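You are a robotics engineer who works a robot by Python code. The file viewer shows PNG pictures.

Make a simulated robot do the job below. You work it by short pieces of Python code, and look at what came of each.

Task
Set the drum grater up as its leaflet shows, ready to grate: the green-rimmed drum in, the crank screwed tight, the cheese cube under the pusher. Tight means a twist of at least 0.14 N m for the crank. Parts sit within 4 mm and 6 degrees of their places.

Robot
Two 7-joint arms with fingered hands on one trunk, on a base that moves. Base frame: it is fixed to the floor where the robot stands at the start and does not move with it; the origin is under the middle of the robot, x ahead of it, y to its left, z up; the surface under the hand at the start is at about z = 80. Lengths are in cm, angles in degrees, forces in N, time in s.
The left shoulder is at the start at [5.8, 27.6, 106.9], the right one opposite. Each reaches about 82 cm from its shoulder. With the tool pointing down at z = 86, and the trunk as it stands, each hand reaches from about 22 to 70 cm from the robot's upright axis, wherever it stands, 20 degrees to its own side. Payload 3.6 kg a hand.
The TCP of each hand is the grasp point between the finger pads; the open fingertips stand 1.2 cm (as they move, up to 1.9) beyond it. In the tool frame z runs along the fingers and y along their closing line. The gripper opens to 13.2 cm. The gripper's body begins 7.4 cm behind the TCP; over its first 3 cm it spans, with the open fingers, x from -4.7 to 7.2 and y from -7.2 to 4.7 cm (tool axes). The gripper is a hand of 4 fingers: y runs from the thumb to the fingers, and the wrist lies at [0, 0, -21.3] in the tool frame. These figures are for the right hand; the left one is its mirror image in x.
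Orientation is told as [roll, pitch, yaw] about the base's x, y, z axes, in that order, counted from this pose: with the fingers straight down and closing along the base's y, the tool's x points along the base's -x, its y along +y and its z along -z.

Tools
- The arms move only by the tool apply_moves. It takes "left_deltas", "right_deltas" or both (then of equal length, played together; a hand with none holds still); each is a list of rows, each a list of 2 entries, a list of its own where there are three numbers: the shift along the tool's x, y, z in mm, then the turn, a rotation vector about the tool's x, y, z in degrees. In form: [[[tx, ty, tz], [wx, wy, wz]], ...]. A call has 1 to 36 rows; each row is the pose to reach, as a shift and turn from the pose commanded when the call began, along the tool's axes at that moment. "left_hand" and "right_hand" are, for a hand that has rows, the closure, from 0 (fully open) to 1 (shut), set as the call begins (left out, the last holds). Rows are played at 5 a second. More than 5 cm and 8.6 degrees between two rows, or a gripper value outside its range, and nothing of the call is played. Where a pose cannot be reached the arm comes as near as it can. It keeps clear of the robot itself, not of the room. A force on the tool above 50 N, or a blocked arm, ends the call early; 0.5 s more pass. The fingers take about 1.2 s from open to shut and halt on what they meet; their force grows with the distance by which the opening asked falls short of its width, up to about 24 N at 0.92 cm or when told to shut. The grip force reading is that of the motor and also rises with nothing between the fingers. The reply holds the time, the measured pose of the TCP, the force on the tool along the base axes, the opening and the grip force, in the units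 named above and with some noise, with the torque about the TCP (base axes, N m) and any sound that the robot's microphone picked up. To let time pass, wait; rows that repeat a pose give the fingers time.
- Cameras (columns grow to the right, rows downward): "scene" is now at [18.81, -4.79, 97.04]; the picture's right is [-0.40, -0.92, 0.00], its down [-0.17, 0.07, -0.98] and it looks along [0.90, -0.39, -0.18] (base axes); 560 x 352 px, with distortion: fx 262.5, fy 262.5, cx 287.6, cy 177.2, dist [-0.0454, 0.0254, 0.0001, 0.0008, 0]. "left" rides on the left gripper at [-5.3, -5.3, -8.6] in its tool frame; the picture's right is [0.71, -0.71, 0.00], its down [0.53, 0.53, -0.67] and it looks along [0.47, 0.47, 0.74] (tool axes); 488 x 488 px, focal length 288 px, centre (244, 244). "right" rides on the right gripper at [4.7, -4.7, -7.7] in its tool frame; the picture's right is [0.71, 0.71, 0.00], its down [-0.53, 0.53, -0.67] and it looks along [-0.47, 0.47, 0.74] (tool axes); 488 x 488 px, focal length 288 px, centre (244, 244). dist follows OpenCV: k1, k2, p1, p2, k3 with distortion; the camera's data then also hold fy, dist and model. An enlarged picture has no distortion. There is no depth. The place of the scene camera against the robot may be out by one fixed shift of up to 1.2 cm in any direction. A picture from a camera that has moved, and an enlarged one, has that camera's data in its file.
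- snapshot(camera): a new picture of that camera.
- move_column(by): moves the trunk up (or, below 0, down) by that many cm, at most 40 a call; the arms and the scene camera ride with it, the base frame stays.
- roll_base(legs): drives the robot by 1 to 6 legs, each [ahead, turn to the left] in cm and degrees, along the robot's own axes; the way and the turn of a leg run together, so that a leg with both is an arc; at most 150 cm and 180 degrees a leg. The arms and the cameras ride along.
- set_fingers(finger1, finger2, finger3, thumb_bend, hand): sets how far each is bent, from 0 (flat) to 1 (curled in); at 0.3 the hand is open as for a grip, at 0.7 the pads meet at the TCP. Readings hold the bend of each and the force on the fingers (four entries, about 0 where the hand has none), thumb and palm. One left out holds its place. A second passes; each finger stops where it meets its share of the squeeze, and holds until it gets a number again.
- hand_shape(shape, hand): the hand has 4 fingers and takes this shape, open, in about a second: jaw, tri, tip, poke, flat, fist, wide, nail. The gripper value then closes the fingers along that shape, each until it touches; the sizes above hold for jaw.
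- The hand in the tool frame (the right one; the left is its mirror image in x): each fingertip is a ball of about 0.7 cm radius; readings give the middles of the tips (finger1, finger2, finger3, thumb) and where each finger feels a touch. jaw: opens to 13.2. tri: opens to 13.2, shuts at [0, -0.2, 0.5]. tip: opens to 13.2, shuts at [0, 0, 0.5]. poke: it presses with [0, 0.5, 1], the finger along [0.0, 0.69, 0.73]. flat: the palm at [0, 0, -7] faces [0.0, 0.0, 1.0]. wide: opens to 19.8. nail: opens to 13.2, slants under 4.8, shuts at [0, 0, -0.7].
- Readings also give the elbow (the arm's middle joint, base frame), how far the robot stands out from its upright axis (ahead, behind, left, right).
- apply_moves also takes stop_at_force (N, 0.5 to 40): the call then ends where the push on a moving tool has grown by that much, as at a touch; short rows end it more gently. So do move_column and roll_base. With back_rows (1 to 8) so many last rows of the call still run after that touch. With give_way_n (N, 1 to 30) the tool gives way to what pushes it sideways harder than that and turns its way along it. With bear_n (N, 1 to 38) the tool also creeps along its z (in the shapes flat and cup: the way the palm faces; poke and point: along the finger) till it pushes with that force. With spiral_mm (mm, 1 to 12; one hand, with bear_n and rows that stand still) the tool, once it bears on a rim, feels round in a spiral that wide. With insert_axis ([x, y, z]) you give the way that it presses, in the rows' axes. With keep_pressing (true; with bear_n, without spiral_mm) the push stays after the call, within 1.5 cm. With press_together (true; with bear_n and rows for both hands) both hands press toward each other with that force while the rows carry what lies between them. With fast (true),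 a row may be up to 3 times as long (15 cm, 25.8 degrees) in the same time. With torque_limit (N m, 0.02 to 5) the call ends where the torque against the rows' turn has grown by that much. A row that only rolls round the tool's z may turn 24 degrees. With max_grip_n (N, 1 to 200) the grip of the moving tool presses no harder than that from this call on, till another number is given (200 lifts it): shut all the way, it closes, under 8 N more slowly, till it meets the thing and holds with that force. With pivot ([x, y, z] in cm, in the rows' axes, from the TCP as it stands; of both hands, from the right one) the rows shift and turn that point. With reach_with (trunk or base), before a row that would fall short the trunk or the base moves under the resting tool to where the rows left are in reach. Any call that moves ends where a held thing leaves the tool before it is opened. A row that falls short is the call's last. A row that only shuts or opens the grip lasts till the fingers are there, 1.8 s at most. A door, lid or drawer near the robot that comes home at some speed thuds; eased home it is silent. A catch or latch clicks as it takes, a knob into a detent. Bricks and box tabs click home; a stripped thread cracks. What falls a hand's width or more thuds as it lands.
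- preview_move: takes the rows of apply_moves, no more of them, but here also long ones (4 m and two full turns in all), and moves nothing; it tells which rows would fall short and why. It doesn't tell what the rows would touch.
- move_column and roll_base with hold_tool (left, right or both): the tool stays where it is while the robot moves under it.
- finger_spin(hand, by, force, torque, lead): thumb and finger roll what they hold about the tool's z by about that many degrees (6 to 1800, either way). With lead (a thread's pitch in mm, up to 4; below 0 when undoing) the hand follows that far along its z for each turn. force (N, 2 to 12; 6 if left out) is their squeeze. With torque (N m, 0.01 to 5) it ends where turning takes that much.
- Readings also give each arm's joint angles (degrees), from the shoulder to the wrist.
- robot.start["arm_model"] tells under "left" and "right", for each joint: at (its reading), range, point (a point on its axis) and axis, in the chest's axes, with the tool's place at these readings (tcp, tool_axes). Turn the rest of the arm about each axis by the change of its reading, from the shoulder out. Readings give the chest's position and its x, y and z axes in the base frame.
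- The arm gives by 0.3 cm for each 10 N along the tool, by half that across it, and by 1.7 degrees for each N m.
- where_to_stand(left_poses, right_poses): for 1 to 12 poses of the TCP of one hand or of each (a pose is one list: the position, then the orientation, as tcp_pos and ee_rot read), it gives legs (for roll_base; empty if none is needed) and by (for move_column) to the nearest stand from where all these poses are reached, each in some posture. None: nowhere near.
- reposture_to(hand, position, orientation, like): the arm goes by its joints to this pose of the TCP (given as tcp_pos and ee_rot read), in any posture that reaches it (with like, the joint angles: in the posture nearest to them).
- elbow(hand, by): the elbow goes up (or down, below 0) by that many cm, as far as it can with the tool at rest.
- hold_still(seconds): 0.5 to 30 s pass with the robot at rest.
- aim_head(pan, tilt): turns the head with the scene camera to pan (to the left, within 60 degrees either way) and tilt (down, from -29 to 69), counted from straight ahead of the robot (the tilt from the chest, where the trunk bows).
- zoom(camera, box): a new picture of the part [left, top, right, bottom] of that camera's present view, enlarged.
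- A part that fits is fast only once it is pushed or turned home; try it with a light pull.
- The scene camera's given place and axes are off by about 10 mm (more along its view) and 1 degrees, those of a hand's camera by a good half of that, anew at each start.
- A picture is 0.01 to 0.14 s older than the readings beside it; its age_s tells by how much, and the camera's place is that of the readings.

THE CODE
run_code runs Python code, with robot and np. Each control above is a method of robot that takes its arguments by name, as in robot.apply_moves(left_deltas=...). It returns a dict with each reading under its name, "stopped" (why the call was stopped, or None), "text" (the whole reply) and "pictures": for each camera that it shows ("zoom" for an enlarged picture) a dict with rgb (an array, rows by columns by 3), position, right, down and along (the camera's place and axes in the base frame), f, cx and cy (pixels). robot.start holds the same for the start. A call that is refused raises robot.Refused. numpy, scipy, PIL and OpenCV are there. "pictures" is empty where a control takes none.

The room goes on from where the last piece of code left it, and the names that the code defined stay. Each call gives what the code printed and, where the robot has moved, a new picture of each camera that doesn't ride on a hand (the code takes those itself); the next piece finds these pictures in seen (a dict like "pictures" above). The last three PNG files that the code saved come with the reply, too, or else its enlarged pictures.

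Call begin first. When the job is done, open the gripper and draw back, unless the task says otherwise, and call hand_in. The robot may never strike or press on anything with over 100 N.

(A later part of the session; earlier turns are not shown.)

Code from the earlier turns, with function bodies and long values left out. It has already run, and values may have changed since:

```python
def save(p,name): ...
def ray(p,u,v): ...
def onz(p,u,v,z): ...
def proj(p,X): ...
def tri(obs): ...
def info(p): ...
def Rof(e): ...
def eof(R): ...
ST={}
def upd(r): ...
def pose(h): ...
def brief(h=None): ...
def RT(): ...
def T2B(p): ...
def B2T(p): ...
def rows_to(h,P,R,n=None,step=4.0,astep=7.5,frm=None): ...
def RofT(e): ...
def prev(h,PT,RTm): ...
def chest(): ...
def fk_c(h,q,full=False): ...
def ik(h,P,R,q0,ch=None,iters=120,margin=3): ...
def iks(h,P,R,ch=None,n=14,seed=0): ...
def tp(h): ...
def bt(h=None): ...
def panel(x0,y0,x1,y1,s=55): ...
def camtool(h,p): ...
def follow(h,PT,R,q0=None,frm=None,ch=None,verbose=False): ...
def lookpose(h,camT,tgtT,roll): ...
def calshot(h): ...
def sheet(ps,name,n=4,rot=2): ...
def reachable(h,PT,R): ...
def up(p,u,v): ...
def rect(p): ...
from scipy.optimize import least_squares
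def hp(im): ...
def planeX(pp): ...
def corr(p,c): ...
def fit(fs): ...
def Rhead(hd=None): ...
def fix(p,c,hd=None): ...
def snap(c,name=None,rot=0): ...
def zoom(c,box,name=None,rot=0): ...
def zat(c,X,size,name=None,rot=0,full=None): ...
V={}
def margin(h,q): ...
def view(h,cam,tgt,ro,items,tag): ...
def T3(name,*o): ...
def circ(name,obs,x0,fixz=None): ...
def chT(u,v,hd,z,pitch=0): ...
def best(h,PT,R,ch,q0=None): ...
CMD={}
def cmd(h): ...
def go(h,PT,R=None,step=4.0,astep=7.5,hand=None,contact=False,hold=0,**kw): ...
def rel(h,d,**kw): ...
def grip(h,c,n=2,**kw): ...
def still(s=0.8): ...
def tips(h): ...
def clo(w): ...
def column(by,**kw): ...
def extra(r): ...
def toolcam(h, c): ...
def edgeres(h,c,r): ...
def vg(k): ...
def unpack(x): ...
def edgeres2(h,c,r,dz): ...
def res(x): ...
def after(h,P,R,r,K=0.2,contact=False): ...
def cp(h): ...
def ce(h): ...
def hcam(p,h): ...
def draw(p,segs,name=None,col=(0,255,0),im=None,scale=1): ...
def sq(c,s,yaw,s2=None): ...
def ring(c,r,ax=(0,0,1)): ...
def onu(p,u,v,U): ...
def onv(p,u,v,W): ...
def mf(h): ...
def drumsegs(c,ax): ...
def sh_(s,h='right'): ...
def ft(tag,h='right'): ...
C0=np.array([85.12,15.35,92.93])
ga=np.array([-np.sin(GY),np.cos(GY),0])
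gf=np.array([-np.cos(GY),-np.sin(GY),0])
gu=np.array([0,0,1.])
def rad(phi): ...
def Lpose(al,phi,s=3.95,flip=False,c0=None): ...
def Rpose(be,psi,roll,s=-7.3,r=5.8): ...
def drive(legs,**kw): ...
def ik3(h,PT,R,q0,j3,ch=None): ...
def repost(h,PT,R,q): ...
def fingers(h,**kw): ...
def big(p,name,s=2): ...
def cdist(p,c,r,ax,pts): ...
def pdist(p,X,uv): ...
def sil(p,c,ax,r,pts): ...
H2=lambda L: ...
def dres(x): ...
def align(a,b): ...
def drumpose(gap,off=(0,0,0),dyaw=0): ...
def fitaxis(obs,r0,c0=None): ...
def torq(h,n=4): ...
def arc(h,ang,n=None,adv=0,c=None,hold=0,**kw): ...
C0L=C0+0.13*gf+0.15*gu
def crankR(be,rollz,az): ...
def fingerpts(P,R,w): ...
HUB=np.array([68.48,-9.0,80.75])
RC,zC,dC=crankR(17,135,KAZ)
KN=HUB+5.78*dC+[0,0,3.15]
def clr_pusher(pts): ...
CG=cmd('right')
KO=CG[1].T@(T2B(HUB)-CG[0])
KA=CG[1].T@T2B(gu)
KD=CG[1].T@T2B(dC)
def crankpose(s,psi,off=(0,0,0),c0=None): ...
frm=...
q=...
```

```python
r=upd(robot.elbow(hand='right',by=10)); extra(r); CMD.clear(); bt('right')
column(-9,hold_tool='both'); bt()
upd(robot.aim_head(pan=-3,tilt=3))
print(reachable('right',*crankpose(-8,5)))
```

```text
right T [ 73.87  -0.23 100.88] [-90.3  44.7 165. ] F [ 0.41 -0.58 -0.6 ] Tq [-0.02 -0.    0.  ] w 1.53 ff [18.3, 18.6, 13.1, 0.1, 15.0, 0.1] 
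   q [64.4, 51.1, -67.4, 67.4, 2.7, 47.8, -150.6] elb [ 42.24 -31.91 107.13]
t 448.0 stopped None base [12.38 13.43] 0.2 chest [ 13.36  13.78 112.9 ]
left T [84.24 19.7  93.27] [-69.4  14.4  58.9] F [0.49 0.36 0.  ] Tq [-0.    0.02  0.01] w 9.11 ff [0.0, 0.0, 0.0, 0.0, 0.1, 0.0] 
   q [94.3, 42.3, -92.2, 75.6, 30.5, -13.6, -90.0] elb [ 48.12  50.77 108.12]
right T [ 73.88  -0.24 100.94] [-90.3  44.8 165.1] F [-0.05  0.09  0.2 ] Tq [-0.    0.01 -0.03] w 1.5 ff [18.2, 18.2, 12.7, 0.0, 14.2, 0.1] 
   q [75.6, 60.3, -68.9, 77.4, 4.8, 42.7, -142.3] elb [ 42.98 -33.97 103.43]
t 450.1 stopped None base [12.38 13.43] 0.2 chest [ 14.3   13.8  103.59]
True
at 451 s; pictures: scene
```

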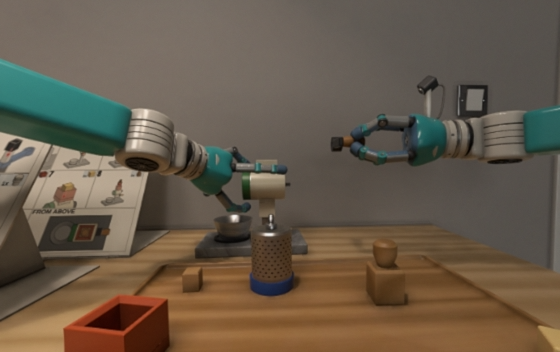

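```python
go('left',*Lpose(54,25,4.05,c0=C0L),step=1,max_grip_n=10)
arc('left',25,c=C0L,stop_at_force=3); go('left',*Lpose(54,50,4.05,c0=C0L)); bt('left')
fingers('left',finger2=0.7,thumb_bend=0.7); still(0.8); bt('left'); print(ST['left_fingertips'],ST.get('left_touch'),mf('left'))
V['k2s']=zat('scene',C0,10); big(V['k2s'],'a.png'); V['k2l']=hcam(snap('left','b.png'),'left')
```

```text
left T [84.55 19.78 93.43] [-46.4  26.7  67.1] F [ 0.14 -0.49 -0.5 ] Tq [-0.01 -0.   -0.03] w 9.22 ff [0.0, 0.1, 0.0, 0.1, 0.0, 0.1] 
   q [121.0, 25.1, -145.3, 57.3, 38.3, 24.4, -37.9] elb [ 47.26  39.6  117.63]
t 454.1 stopped None base [12.38 13.43] 0.2 chest [ 14.52  13.8  103.23]
left T [84.68 19.77 93.6 ] [-46.7  26.6  67.2] F [2.59 1.09 3.7 ] Tq [-0.01 -0.06  0.04] w 8.93 ff [0.0, 1.5, 0.1, 0.0, 5.1, 0.1] 
   q [121.1, 25.3, -145.2, 57.3, 38.4, 24.3, -38.1] elb [ 47.01  39.88 117.97]
t 456.2 stopped None base [12.38 13.43] 0.2 chest [ 14.5   13.83 103.23]
[[-9.66, -0.06, -0.93], [-0.04, 3.76, 1.1], [9.82, -0.02, -1.19], [0.0, -3.21, 1.19]] [None, [-0.02, 3.21, 1.07], None, [0.05, -2.67, 1.18]] [0.84 1.59 3.3 ]
at 456 s; pictures: scene, a.png, b.png
```

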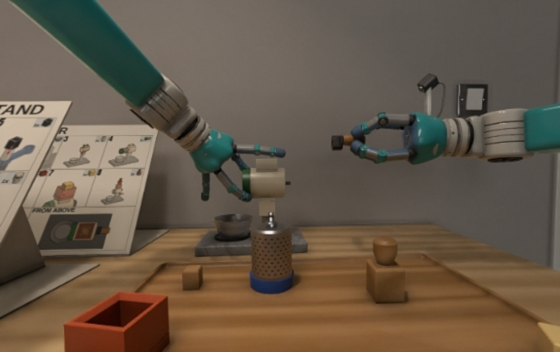

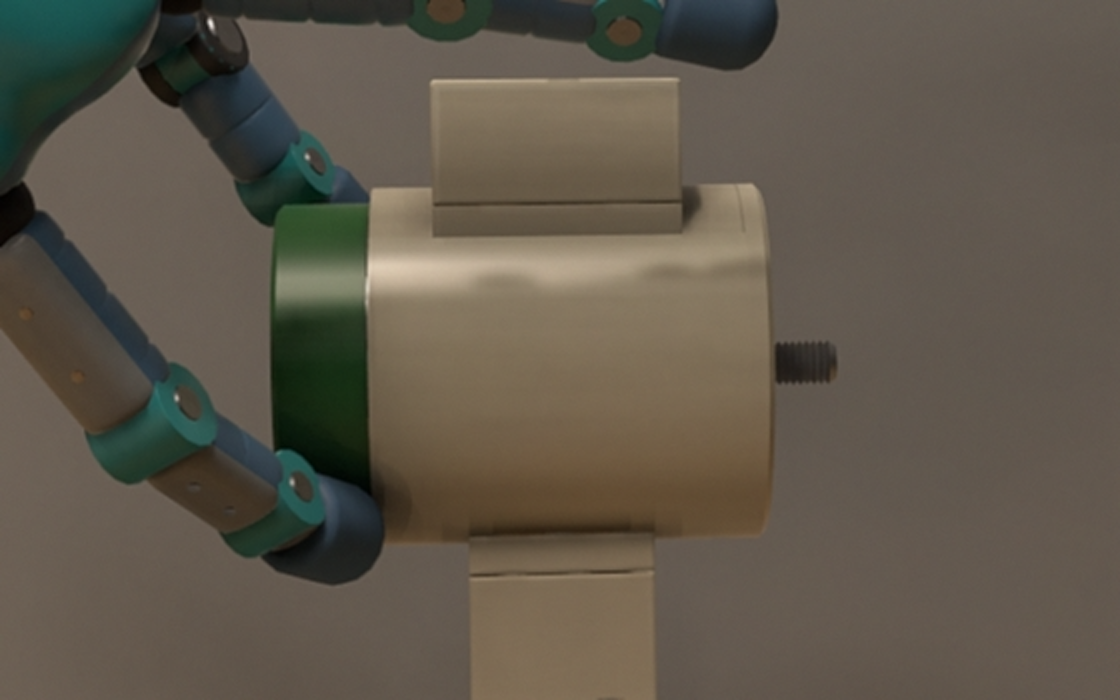

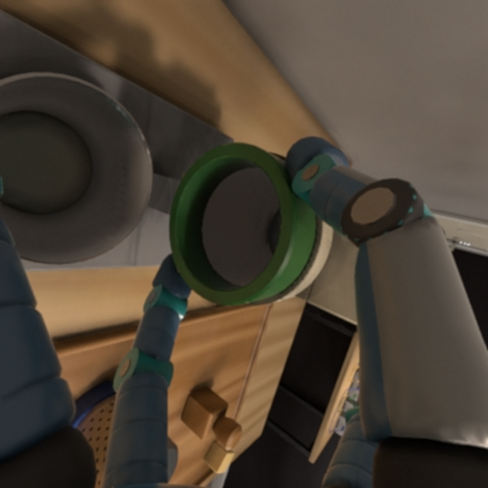

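```python
def LP(al,phi,s=4.1,tz=1.15):
    P,R=Lpose(al,phi,s,c0=C0L); return P-(tz-0.5)*B2T(R[:,2]),R
fingers('left',finger2=0.47,thumb_bend=0.47); print(ST['left_fingertips'])
C0L=C0+0.13*gf+0.0*gu
go('left',*LP(54,50),step=1,max_grip_n=20); bt('left')
fingers('left',finger2=0.7,thumb_bend=0.7); print(ST['left_finger forces'],ST['left_fingertips']); still(1.0); bt('left'); print(ST['left_fingertips'],ST.get('left_touch'),mf('left'))
V['k2s']=zat('scene',C0,10); big(V['k2s'],'a.png'); V['k2l']=hcam(snap('left','b.png'),'left')
```

```text
[[-9.66, -0.06, -0.93], [-0.02, 4.59, 0.89], [9.82, -0.02, -1.19], [-0.05, -4.38, 0.58]]
left T [84.23 20.   93.53] [-46.4  26.5  67.3] F [ 0.14 -0.27  0.8 ] Tq [ 0.01 -0.   -0.04] w 9.12 ff [0.1, 0.1, 0.1, 0.0, 0.0, 0.0] 
   q [121.6, 26.3, -144.8, 59.1, 38.3, 23.8, -38.7] elb [ 47.08  40.06 118.  ]
t 458.2 stopped None base [12.38 13.43] 0.2 chest [ 14.53  13.81 103.23]
[0.0, 3.4, 0.0, 0.0, 8.2, 0.0] [[-9.61, 0.06, -0.86], [-0.1, 3.81, 1.13], [9.82, -0.02, -1.19], [0.05, -3.01, 1.19]]
left T [84.38 20.19 94.1 ] [-46.6  26.8  67. ] F [2.39 3.01 4.9 ] Tq [ 0.01 -0.06  0.04] w 8.78 ff [0.0, 3.5, 0.0, 0.0, 8.5, 0.0] 
   q [121.7, 26.4, -145.0, 58.4, 38.1, 24.5, -38.4] elb [ 46.85  40.18 118.08]
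t 460.6 stopped None base [12.38 13.43] 0.2 chest [ 14.5   13.84 103.23]
[[-9.61, 0.06, -0.86], [-0.1, 3.81, 1.13], [9.82, -0.02, -1.19], [0.05, -3.01, 1.19]] [None, [0.02, 3.4, 1.07], None, [-0.04, -2.54, 1.25]] [1.8  1.95 4.9 ]
at 461 s; pictures: scene, a.png, b.png
```

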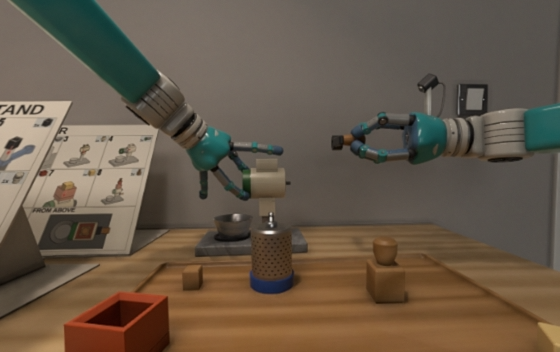

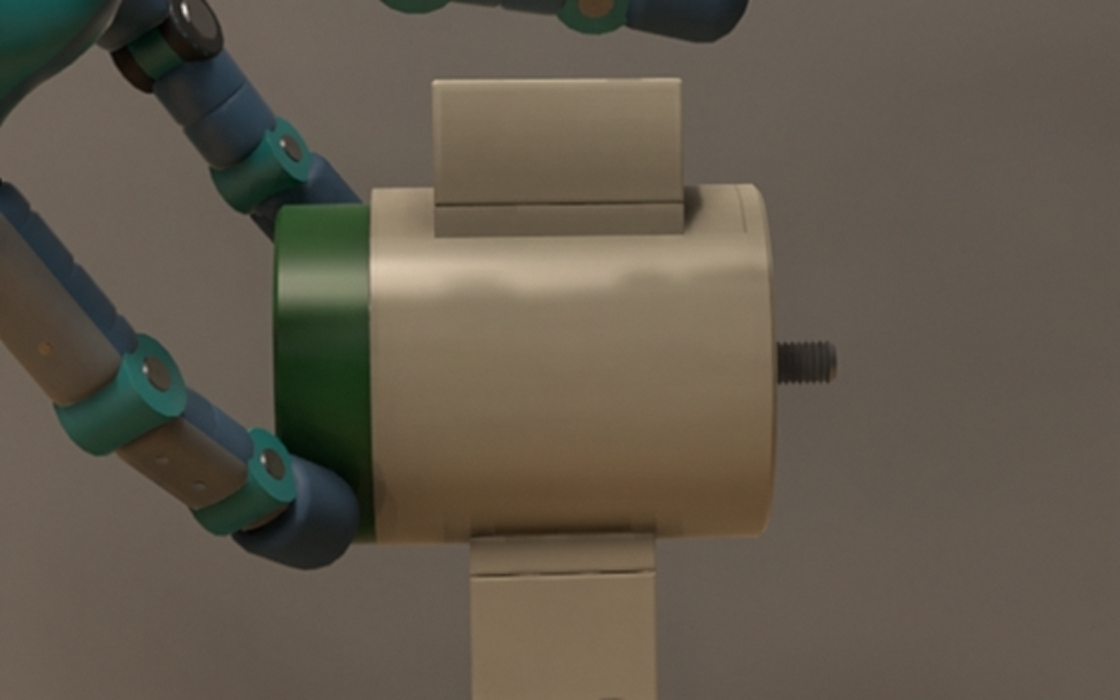

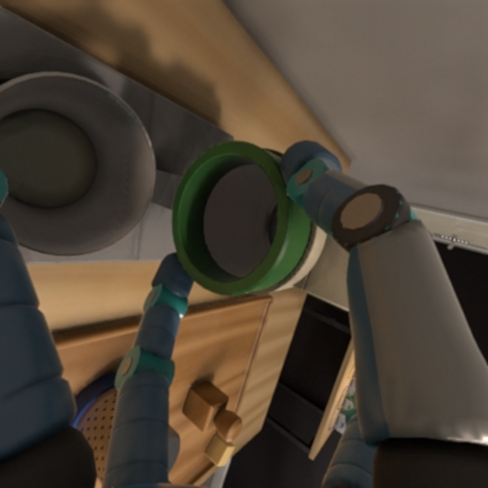

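```python
fingers('left',finger2=0.47,thumb_bend=0.47)
upd(robot.hand_shape(shape='tip',hand='left')) if False else None
grip('left',clo(7.6),n=3,max_grip_n=200); print(ST['left_fingertips'],ST['left_shape'])
go('left',*LP(54,45,tz=0.5),step=1); still(0.5); print(tp('left'),mf('left'))
for w in (6.3,5.9,5.5):
    grip('left',clo(w),n=3); still(0.6); print(w,ST['left_grip_width'],ST['left_finger forces'],ST['left_fingertips'],mf('left'),tp('left')[0])
V['k2s']=zat('scene',C0,10); big(V['k2s'],'a.png')
```

```text
[[-9.37, 0.01, -0.68], [-0.09, 4.49, 0.43], [9.68, 0.0, -0.92], [0.01, -4.5, 0.52]] tip
(array([84.51, 19.82, 93.11]), array([-51. ,  24.7,  64.9])) [-0.23  0.26 -0.25]
6.3 6.35 [0.1, 0.0, 0.0, 0.0, 0.0, 0.1] [[-9.18, 0.01, -0.63], [-0.05, 3.81, 0.46], [9.68, 0.0, -0.92], [0.01, -3.8, 0.53]] [ 0.32 -0.15 -0.01] [84.51 19.81 93.15]
5.9 6.0 [0.1, 0.1, 0.0, 0.0, 0.2, 0.1] [[-9.12, -0.01, -0.52], [0.02, 3.67, 0.5], [9.27, 0.02, -0.58], [-0.01, -3.56, 0.5]] [0.14 0.42 0.  ] [84.51 19.81 93.14]
5.5 5.56 [0.0, 3.1, 0.0, 0.1, 3.4, 0.0] [[-8.74, 0.03, -0.21], [-0.03, 3.42, 0.59], [8.77, 0.03, -0.27], [-0.05, -3.51, 0.52]] [-0.21 -0.25  0.46] [84.5  19.81 93.14]
at 470 s; pictures: scene, a.png
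```

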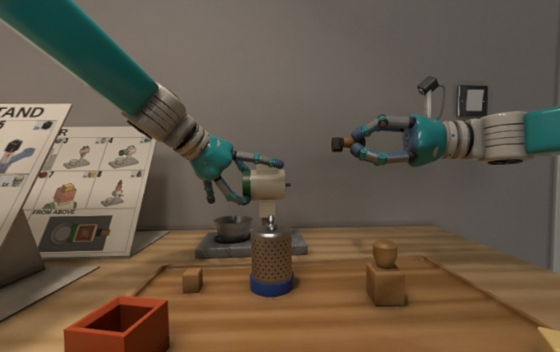

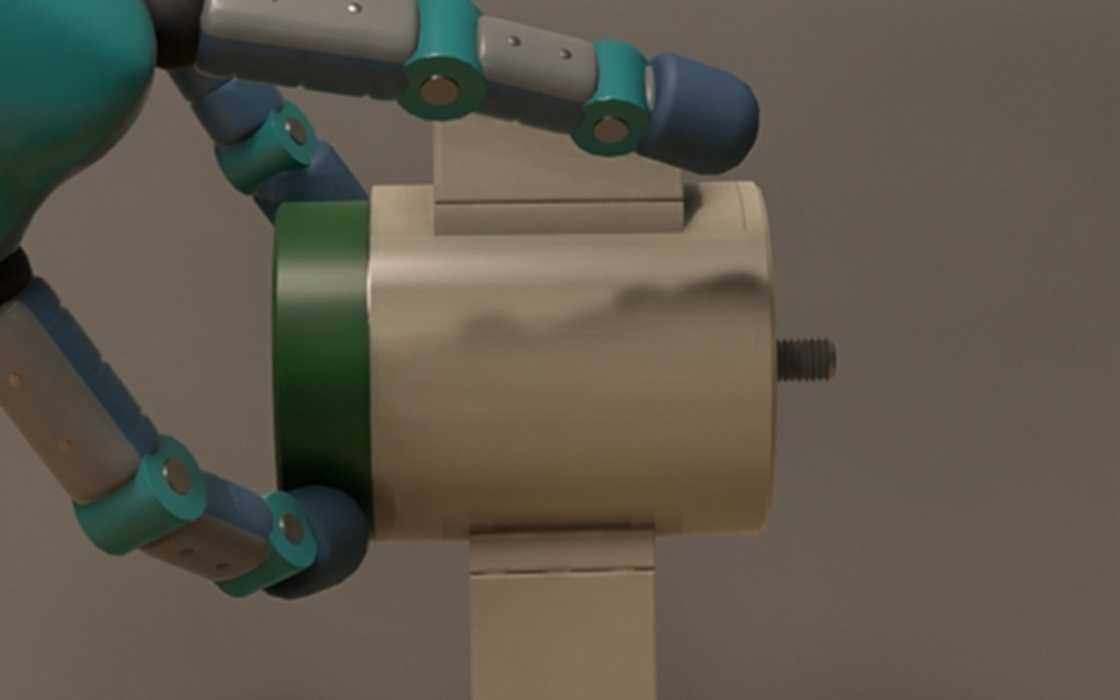

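```python
grip('left',clo(5.2),n=3); still(0.8); print(ST['left_finger forces'],ST['left_fingertips'],mf('left'))
go('right',*crankpose(-9,5,(0,0,3)),step=2.5); go('right',*crankpose(-6.8,5),step=1,stop_at_force=3); still(0.6); bt(); print(ST['left_fingertips'])
V['k3s']=zat('scene',C0-6*ga,7); V['k3r']=hcam(zat('right',C0-6*ga,9),'right'); big(V['k3s'],'a.png'); big(V['k3r'],'b.png')
```

```text
[0.0, 5.0, 0.0, 0.1, 5.7, 0.1] [[-8.11, 0.03, 0.14], [-0.03, 3.42, 0.59], [7.66, 0.04, 0.31], [0.08, -3.41, 0.42]] [0.15 0.1  0.53]
left T [84.51 19.81 93.16] [-51.   24.7  64.9] F [-0.09  0.18  0.3 ] Tq [-0.02 -0.02  0.  ] w 5.41 ff [0.1, 5.1, 0.1, 0.1, 5.5, 0.0] 
   q [118.2, 29.4, -136.7, 61.8, 34.0, 16.2, -44.2] elb [ 47.21  42.19 117.52]
right T [79.59  4.88 93.53] [-87.9  39.9 166.7] F [-0.85  0.35  0.  ] Tq [ 0.   -0.04 -0.01] w 1.59 ff [18.4, 20.1, 10.0, 0.0, 14.0, 0.1] 
   q [76.1, 40.4, -71.2, 50.7, 1.4, 50.6, -141.5] elb [ 47.08 -24.99  99.2 ]
t 475.9 stopped None base [12.38 13.43] 0.2 chest [ 14.41  13.73 103.68]
[[-8.11, 0.03, 0.14], [-0.03, 3.42, 0.59], [7.66, 0.04, 0.31], [0.08, -3.41, 0.42]]
at 476 s; pictures: scene, a.png, b.png
```

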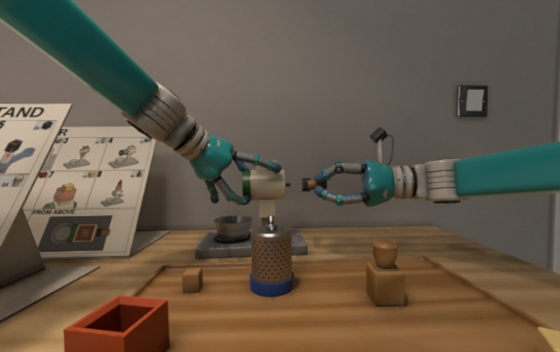

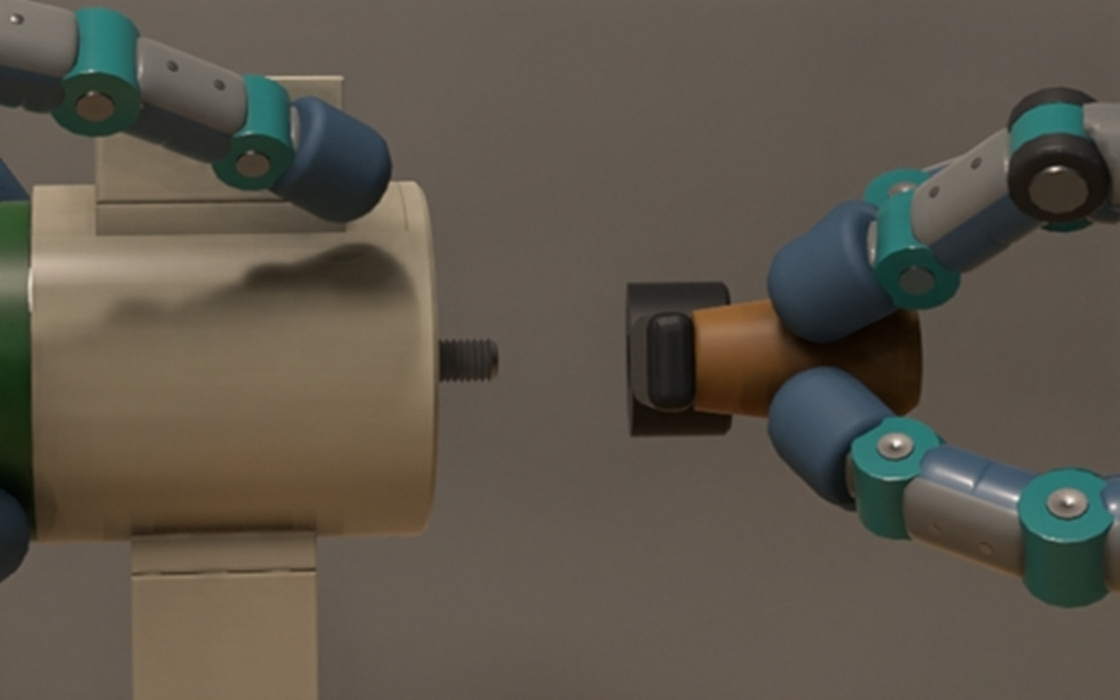

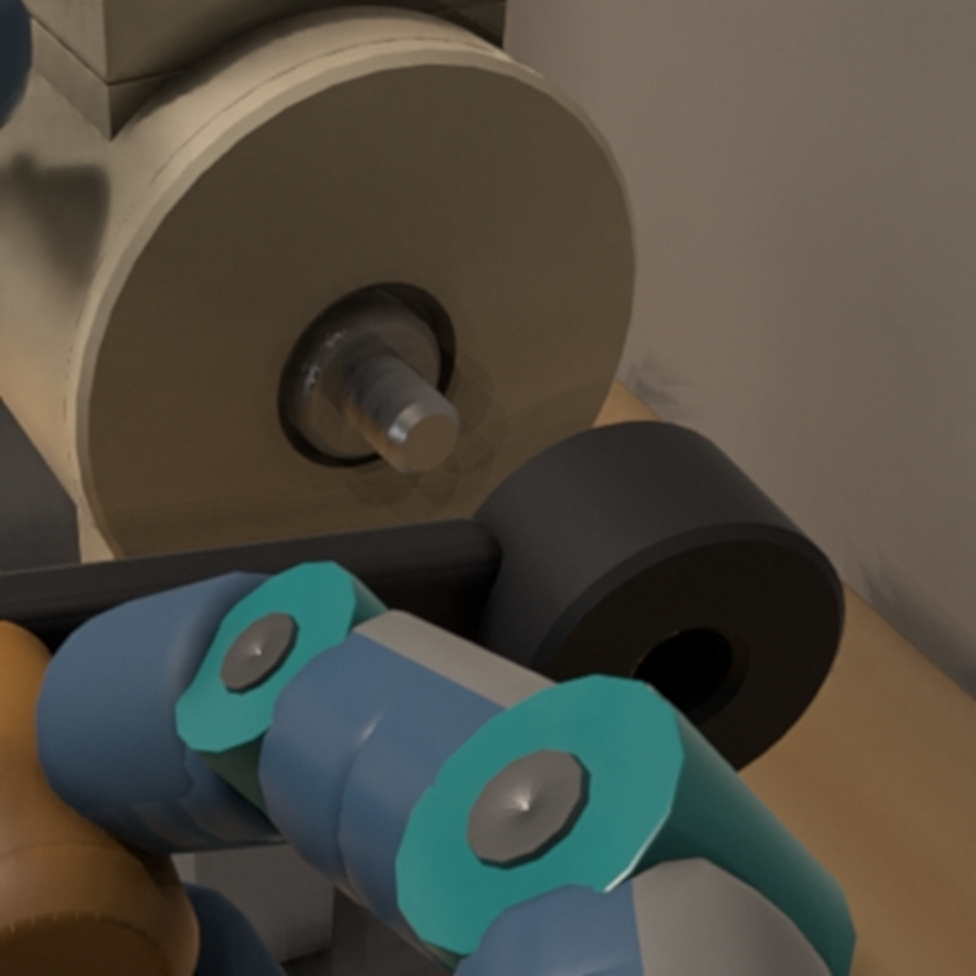

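```python
ps,pr=dict(V['k3s']),dict(V['k3r'])
X,e=tri([(ps,497/2,360/2),(pr,429/2,444/2)]); print('stud tip',X-C0,e)
o,d=ray(ps,497/2,360/2); o2,d2=ray(pr,429/2,444/2); t=np.linalg.lstsq(np.c_[d,-d2],o2-o,rcond=None)[0]; STUD=o2+t[1]*d2; ps['position']=ps['position']+STUD-(o+t[0]*d)
print('stud',STUD,[(STUD-C0)@a for a in (gf,gu,ga)])
def hres(x):
    c=x[:3]; ax=-ga+np.radians(x[3])*gf+np.radians(x[4])*gu; ax/=np.linalg.norm(ax); r,h=x[5:7]
    return np.r_[cdist(pr,c,r,ax,H2([(640,421),(550,447),(490,497),(695,433)])),cdist(pr,c+(h-.08)*ax,r,ax,H2([(760,522),(650,545),(560,620),(844,610)])),cdist(pr,c+h*ax,r-.08,ax,H2([(760,539),(660,560),(575,630),(800,720)])),
       sil(pr,c,ax,r,H2([(720,455),(800,535)])),sil(ps,c,ax,r,H2([(640,283),(720,283),(640,436),(720,435)])),cdist(ps,c,r,ax,H2([(626,340)])),cdist(ps,c+(h-.08)*ax,r,ax,H2([(730,298),(731,420)])),(r-1.39)*.2,(h-1.8)*.2]
s=least_squares(hres,np.r_[C0-6.8*ga,0,0,1.39,1.8]); print(s.x,np.std(s.fun),s.fun); HC=s.x[:3]
print('hub - stud',[(HC-STUD)@a for a in (gf,gu,ga)])
cov=np.linalg.inv(s.jac.T@s.jac)*0.02**2; print(np.sqrt(np.diag(cov)))
# housing end face and stud axis
def eres(x):
    c=x[:3]; ax=-ga+np.radians(x[3])*gf+np.radians(x[4])*gu; ax/=np.linalg.norm(ax)
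    return np.r_[cdist(pr,c,x[5],ax,H2([(90,430),(150,255),(300,100),(430,66),(560,103),(633,250)])),cdist(pr,c,x[6],ax,H2([(279,395),(390,283),(455,340),(335,466)])),sil(ps,c,ax,3.12,H2([(40,186),(405,181),(45,541),(410,533)])),cdist(ps,c,x[5],ax,H2([(440,350)])),(x[5]-3.0)*.3]
s=least_squares(eres,np.r_[C0-3.6*ga,0,0,3,.95]); print('face',[(s.x[:3]-C0)@a for a in (gf,gu,ga)],s.x[3:],np.std(s.fun))
print('arm end',onu(ps,648/2,360/2,HC[0]-6.6)-HC,'knob end',onu(ps,921/2,365/2,HC[0]-5.6)-HC)
```

```text
stud tip [ 0.33 -4.85 -0.22] [0.02, 0.02]
stud [85.45 10.51 92.73] [np.float64(-0.1340201779409312), np.float64(-0.20422287717548215), np.float64(-4.852719631328601)]
[85.91  8.08 92.65  6.76  1.94  1.37  1.87] 0.019659270510372827 [ 0.01 -0.   -0.02  0.02  0.03  0.02  0.01 -0.02  0.01 -0.   -0.02 -0.03
  0.   -0.01  0.01 -0.05 -0.01  0.03  0.    0.01 -0.04 -0.    0.01]
hub - stud [np.float64(-0.3648453453254779), np.float64(-0.07505686959765967), np.float64(-2.44196285821682)]
[0.02 0.02 0.01 0.55 0.35 0.01 0.02]
face [np.float64(-0.13039852903872043), np.float64(-0.12573985840984392), np.float64(-3.501501271417517)] [-1.21 -0.07  3.03  0.99] 0.018668446529647116
arm end [-6.6   0.45  0.53] knob end [-5.6  -4.14  0.31]
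at 476 s; pictures: none, as the robot has not moved
```

```python
P,R=cmd('right')
hax=-ga+np.radians(6.5)*gf+np.radians(1.9)*gu; hax/=np.linalg.norm(hax)
KO=R.T@(T2B(HC)-P); KA=R.T@T2B(hax); KD=R.T@T2B(rad(4.6))
GY=np.radians(2.7); ga=np.array([-np.sin(GY),np.cos(GY),0]); gf=np.array([-np.cos(GY),-np.sin(GY),0])
CR=STUD+4.85*ga   # axis point in the right hand's readings
print(CR, np.degrees(np.arccos(-KA[2])))
for psi in (0,10,25):
    P_,R_=crankpose(-5.0,psi,c0=CR); q,w,pts=follow('right',P_,R_); print(psi,q,round(w,2),B2T(pts[5]))
if reachable('right',*crankpose(-5.9,4,c0=CR)):
    go('right',*crankpose(-5.9,4,c0=CR),step=0.5,astep=2,stop_at_force=3); still(0.6); bt('right')
    V['k4s']=zat('scene',C0-6*ga,7); V['k4r']=hcam(zat('right',C0-5.8*ga,7),'right'); big(V['k4s'],'a.png'); big(V['k4r'],'b.png')
```

```text
[85.22 15.35 92.73] 10.457394902130961
0 [  78.09   29.15  -70.13   29.28    0.61   68.16 -146.51] 0.01 [ 76.71 -14.7   92.49]
10 [  80.02   31.08  -73.42   31.88    2.14   66.37 -135.32] 0.01 [ 76.82 -14.7   94.21]
25 [  83.79   30.5   -78.11   28.53    3.71   68.2  -118.2 ] 0.01 [ 77.54 -14.67  96.69]
right T [79.57  5.53 93.39] [-90.6  40.3 172.1] F [-0.13 -0.4  -0.2 ] Tq [-0.    0.04  0.  ] w 1.59 ff [18.1, 20.0, 10.0, 0.0, 14.0, 0.0] 
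   q [78.7, 31.2, -71.2, 31.3, 0.8, 67.9, -141.8] elb [ 48.62 -20.41  98.75]
t 477.8 stopped None base [12.38 13.43] 0.2 chest [ 14.42  13.73 103.68]
at 478 s; pictures: scene, a.png, b.png
```

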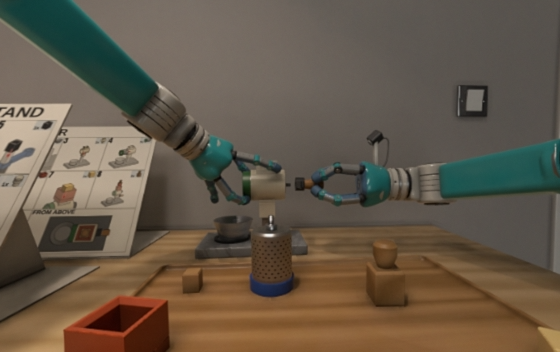

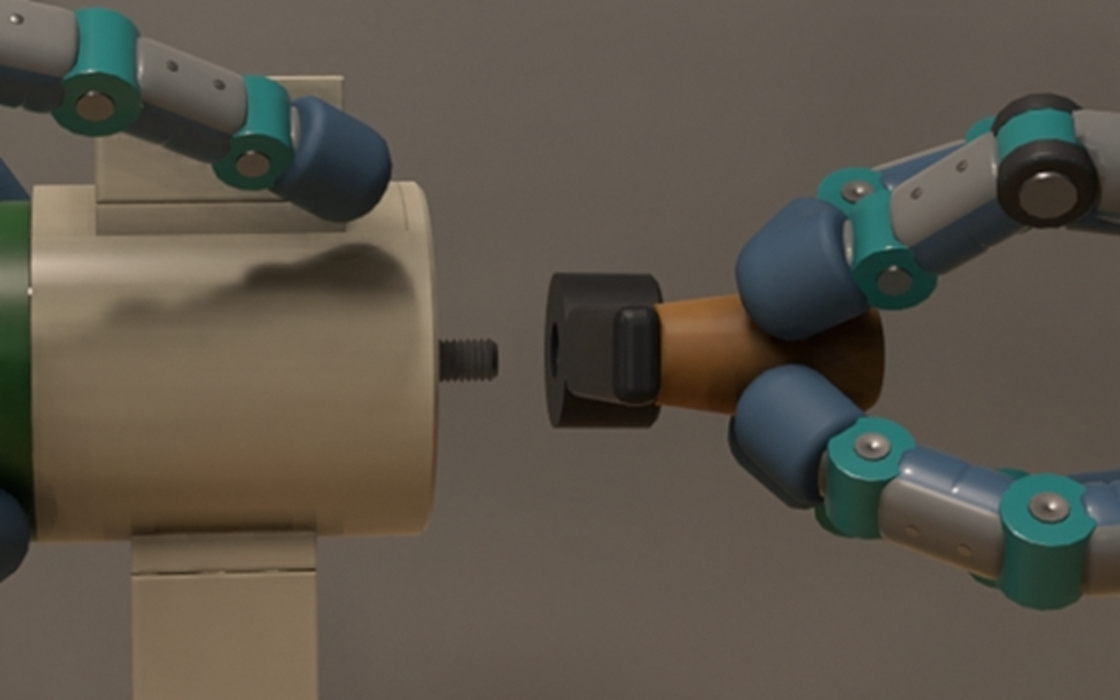

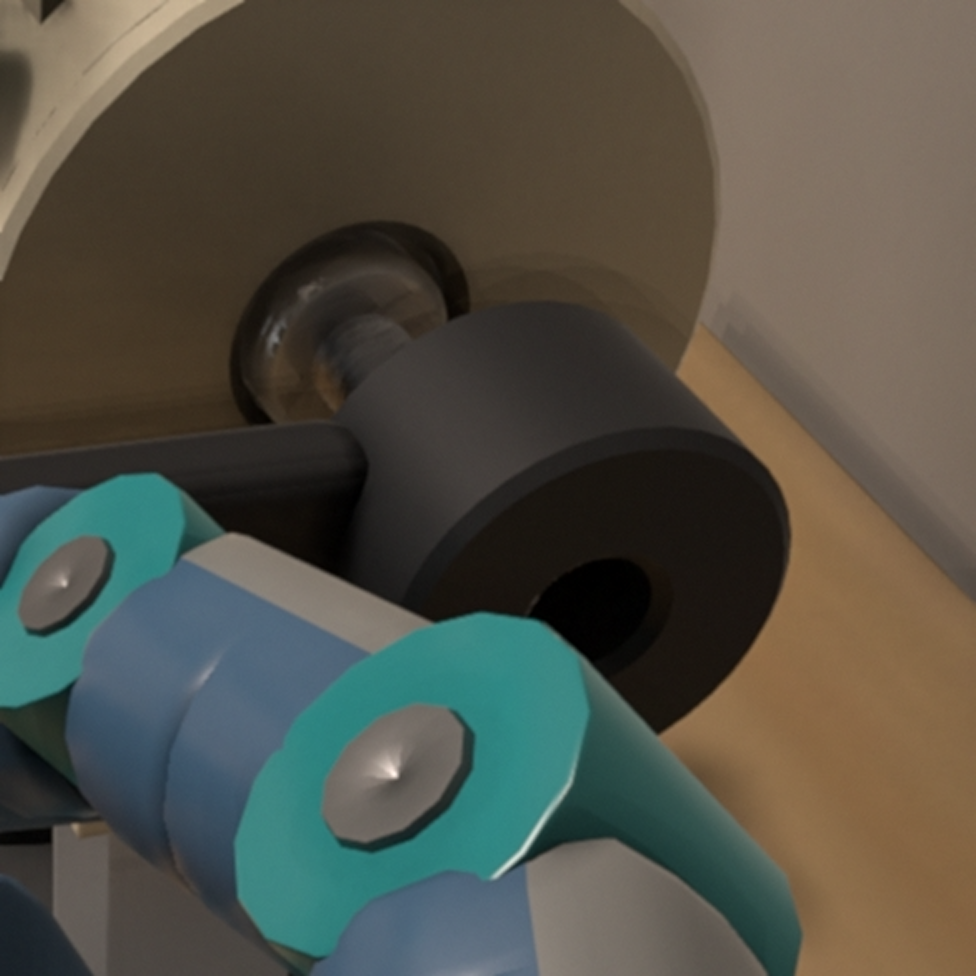

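```python
ps0=dict(V['k3s']); dshift=ps['position']-ps0['position']; FACE=s.x[:3].copy()
ps,pr=dict(V['k4s']),dict(V['k4r']); ps['position']=ps['position']+dshift
def jres(x):
    c=x[:3]; ax=-ga+np.radians(x[3])*gf+np.radians(x[4])*gu; ax/=np.linalg.norm(ax); r,h=1.375,1.85
    p=dict(pr); p['position']=pr['position']+x[5:8]
    return np.r_[cdist(p,c,r,ax,H2([(540,301),(440,327),(350,398),(600,313)])),cdist(p,c+(h-.08)*ax,r,ax,H2([(680,427),(540,458),(430,555),(790,530)])),cdist(p,c+h*ax,r-.08,ax,H2([(680,449),(550,480),(450,565),(730,670)])),
       sil(p,c,ax,r,H2([(640,342),(740,440)])),sil(ps,c,ax,r,H2([(560,274),(650,274),(562,427),(650,427)])),cdist(ps,c,r,ax,H2([(545,350)])),pdist(ps,c,(555/2,350/2)),
       cdist(p,FACE,3.03,-ga,H2([(715,190),(690,70),(100,133),(0,272),(700,310)])),cdist(p,FACE,.99,-ga,H2([(231,350),(385,221),(469,295),(285,262)])),x[5:8]*0.15]
s2=least_squares(jres,np.r_[CR-5.9*ga,0,0,0,0,0]); print(s2.x,np.std(s2.fun)); print('hub - stud',[round((s2.x[:3]-STUD)@a,2) for a in (gf,gu,ga)])
```

```text
[85.5   9.47 92.88  0.33 -0.68  0.    0.03  0.12] 0.02449626380038411
hub - stud [np.float64(-0.0), np.float64(0.15), np.float64(-1.04)]
at 478 s; pictures: none, as the robot has not moved
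```

```python
CR=CR-0.15*gu
def gv(F): return np.array([F@gf,F@gu,F@ga])
def stepto(s_,psi=4):
    go('right',*crankpose(s_,psi,c0=CR),step=0.3,contact=True); still(0.7); print(s_,'R',gv(mf('right')),'L',gv(mf('left')),gv(tp('right')[0]-C0))
stepto(-5.2); V['k5s']=zat('scene',C0-5*ga,7)
for s_ in (-4.95,-4.8,-4.65,-4.5,-4.35,-4.2):
    stepto(s_)
    if mf('right')@ga<-1.5: break
SK=s_
V['k6s']=zat('scene',C0-5*ga,7); big(V['k5s'],'a.png'); big(V['k6s'],'b.png')
```

```text
-5.2 R [ 0.08 -0.53  0.27] L [-0.04  0.32 -0.14] [ 6.04  0.19 -8.81]
-4.95 R [-0.15 -0.24  0.01] L [ 0.09  0.96 -0.01] [ 6.11  0.28 -8.65]
-4.8 R [ 0.3  -0.76  0.04] L [-0.04  0.47  0.15] [ 6.03  0.35 -8.44]
-4.65 R [-0.08 -0.56  0.08] L [-0.25  0.65  0.33] [ 6.04  0.31 -8.26]
-4.5 R [ 0.56 -0.31 -0.78] L [-0.04  0.46  0.74] [ 6.09  0.39 -8.16]
-4.35 R [ 0.23 -0.15 -0.03] L [-0.12  0.7   0.1 ] [ 6.02  0.38 -7.93]
-4.2 R [-0.05 -0.08 -0.38] L [-0.43  0.49  0.19] [ 5.93  0.4  -7.75]
at 488 s; pictures: scene, a.png, b.png
```

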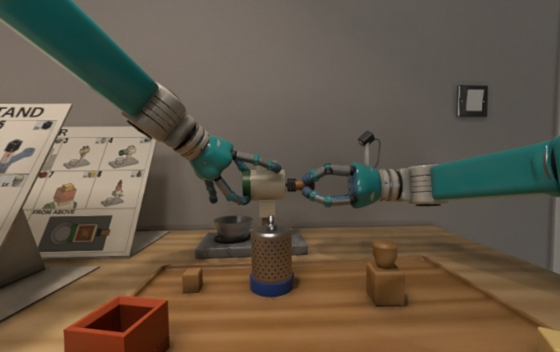

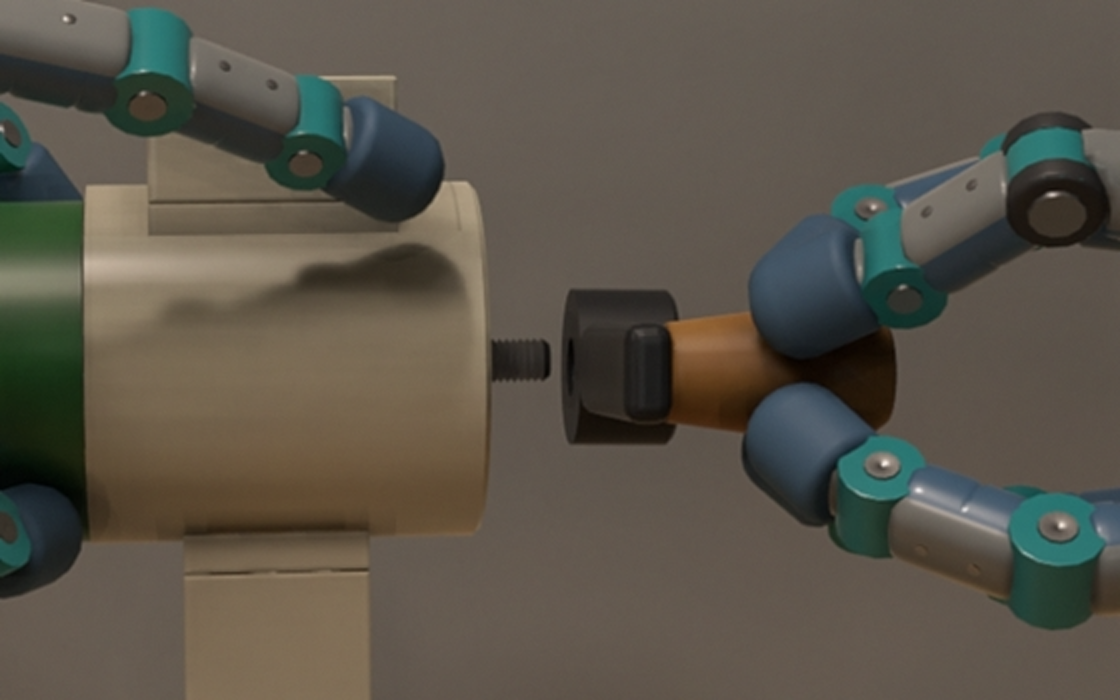

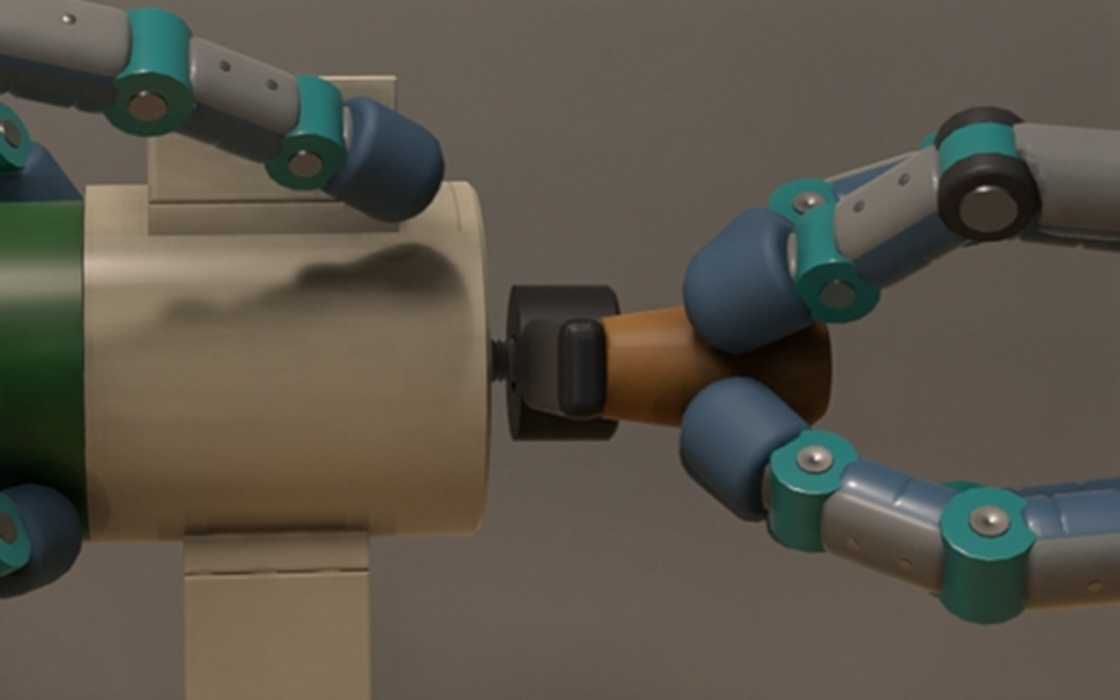

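```python
CR=CR+0.04*gu
for s_ in (-4.1,-4.0,-3.9,-3.8,-3.7,-3.6):
    stepto(s_)
    if (mf('left')-mf('right'))@ga/2>1.5: break
SK=s_
V['k7s']=zat('scene',C0-5*ga,7); big(V['k7s'],'a.png'); V['k7r']=hcam(zat('right',C0-4.5*ga,8),'right'); big(V['k7r'],'b.png')
```

```text
-4.1 R [ 0.33 -0.12  0.21] L [-0.54  0.44  0.11] [ 6.01  0.39 -7.66]
-4.0 R [ 0.34  0.42 -0.53] L [-0.27  0.56  0.21] [ 6.04  0.37 -7.53]
-3.9 R [ 0.93  0.04 -1.23] L [-0.22  0.61  0.22] [ 6.02  0.4  -7.47]
-3.8 R [ 0.74 -0.09 -1.87] L [-0.61  0.44  1.35] [ 5.87  0.41 -7.53]
at 494 s; pictures: scene, a.png, b.png
```

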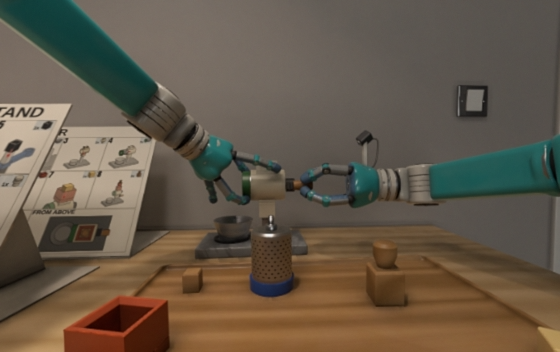

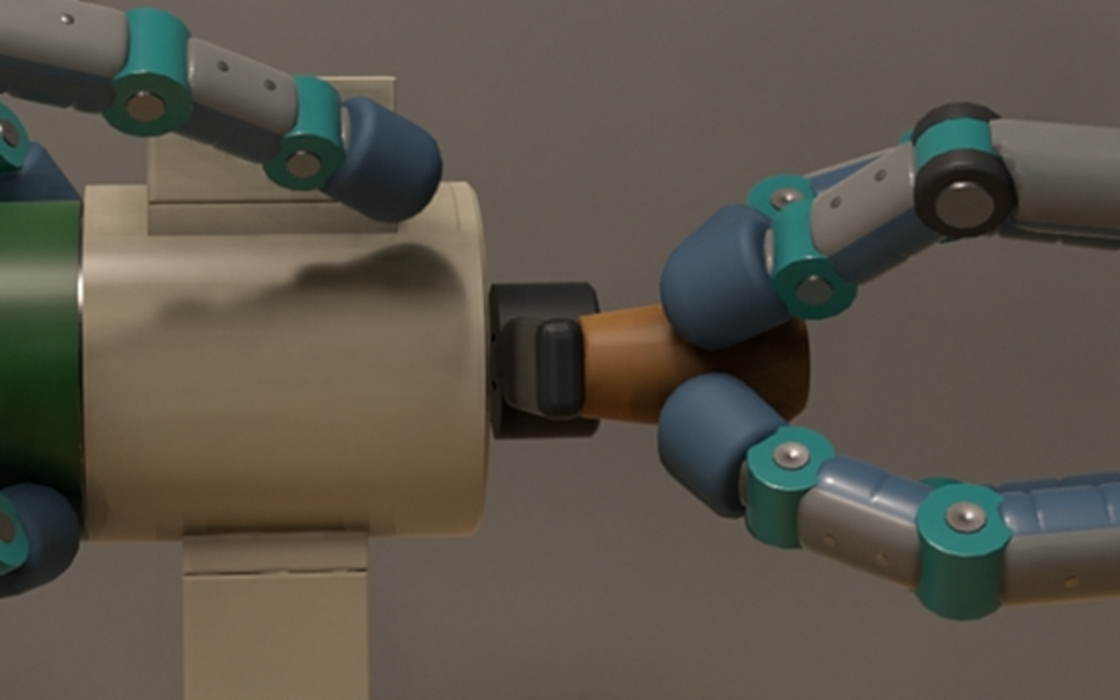

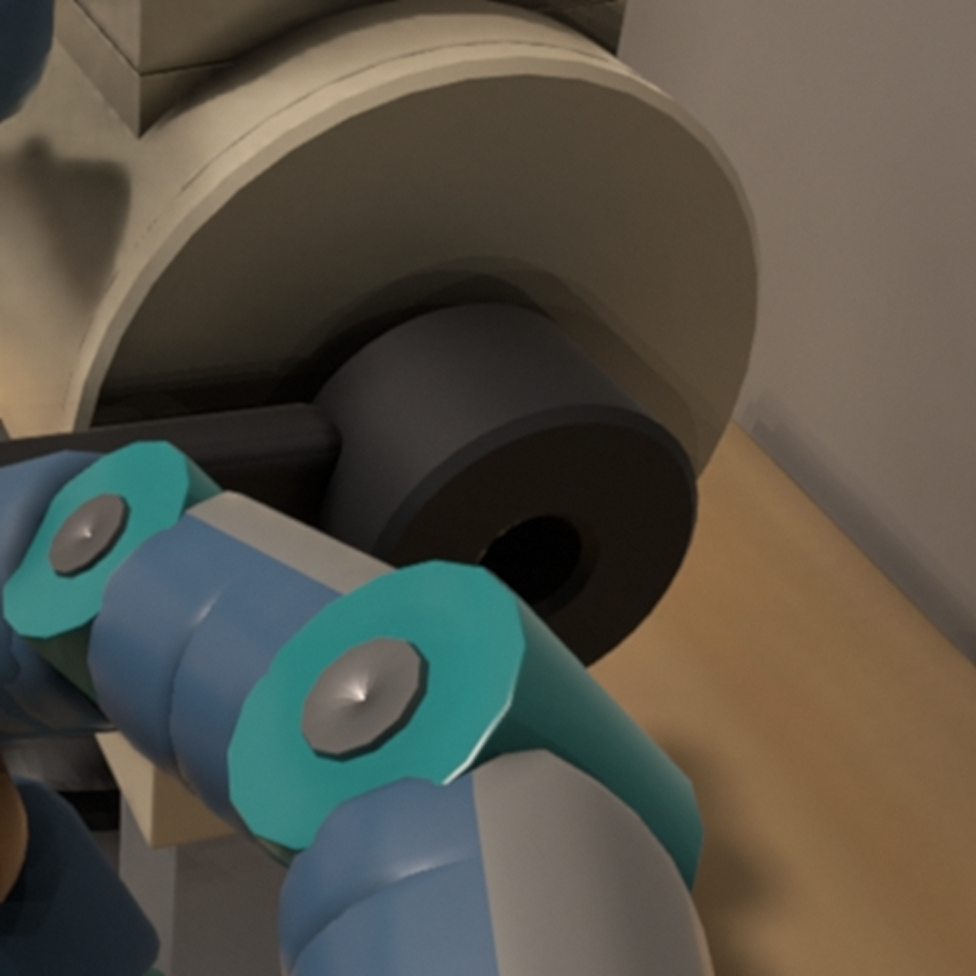

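```python
def both(tag=''):
    still(0.7); print(tag,'R',gv(mf('right')),'L',gv(mf('left')),'TqL %.3f'%((B2T(ST['left_wrist_torque'])+np.cross((tp('left')[0]-C0L)/100,mf('left')))@ga),'sR %.2f'%((tp('right')[0]-C0)@ga),'ffL',ST['left_finger forces'],'ffR',ST['right_finger forces'])
rel('left',-0.1*ga,contact=True); both('push')
V['m0']=hcam(zat('left',C0+4*ga,9),'left')
arc('left',-16,c=C0L,torque_limit=0.2); both('16')
arc('left',-16,c=C0L,torque_limit=0.2); both('32'); bt('left')
for s_ in (-3.95,-4.1,-4.25):
    stepto(s_)
    if mf('right')@ga>1.2: break
V['k8s']=zat('scene',C0-1*ga,9); big(V['k8s'],'a.png')
```

```text
push R [ 1.39 -0.26 -2.54] L [-1.52  0.31  3.02] TqL -0.003 sR -7.58 ffL [0.0, 4.7, 0.1, 0.0, 6.3, 0.0] ffR [17.2, 19.6, 10.7, 0.0, 14.6, 0.0]
16 R [ 1.26 -0.54 -2.6 ] L [-1.39  0.25  2.66] TqL 0.012 sR -7.58 ffL [0.0, 5.2, 0.0, 0.0, 6.0, 0.0] ffR [17.1, 19.7, 10.8, 0.0, 14.7, 0.0]
32 R [ 1.02 -0.38 -2.16] L [-1.1   0.13  2.33] TqL 0.050 sR -7.54 ffL [0.0, 5.7, 0.1, 0.0, 5.1, 0.0] ffR [17.1, 20.0, 10.8, 0.1, 14.7, 0.0]
left T [84.43 19.5  93.06] [-79.3   7.4  57. ] F [0.02 3.04 0.9 ] Tq [0.03 0.05 0.02] w 5.37 ff [0.0, 5.7, 0.1, 0.0, 5.1, 0.0] 
   q [85.5, 41.5, -84.1, 77.5, -5.9, -18.3, -71.1] elb [ 47.65  51.88 103.85]
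t 499.4 stopped None base [12.38 13.43] 0.2 chest [ 14.43  13.74 103.68]
-3.95 R [ 0.43 -0.61 -0.41] L [-0.18  0.32  1.39] [ 5.96  0.43 -7.56]
-4.1 R [-0.8  -0.33  1.89] L [ 0.56 -0.06 -0.13] [ 6.12  0.41 -7.59]
at 503 s; pictures: scene, a.png
```

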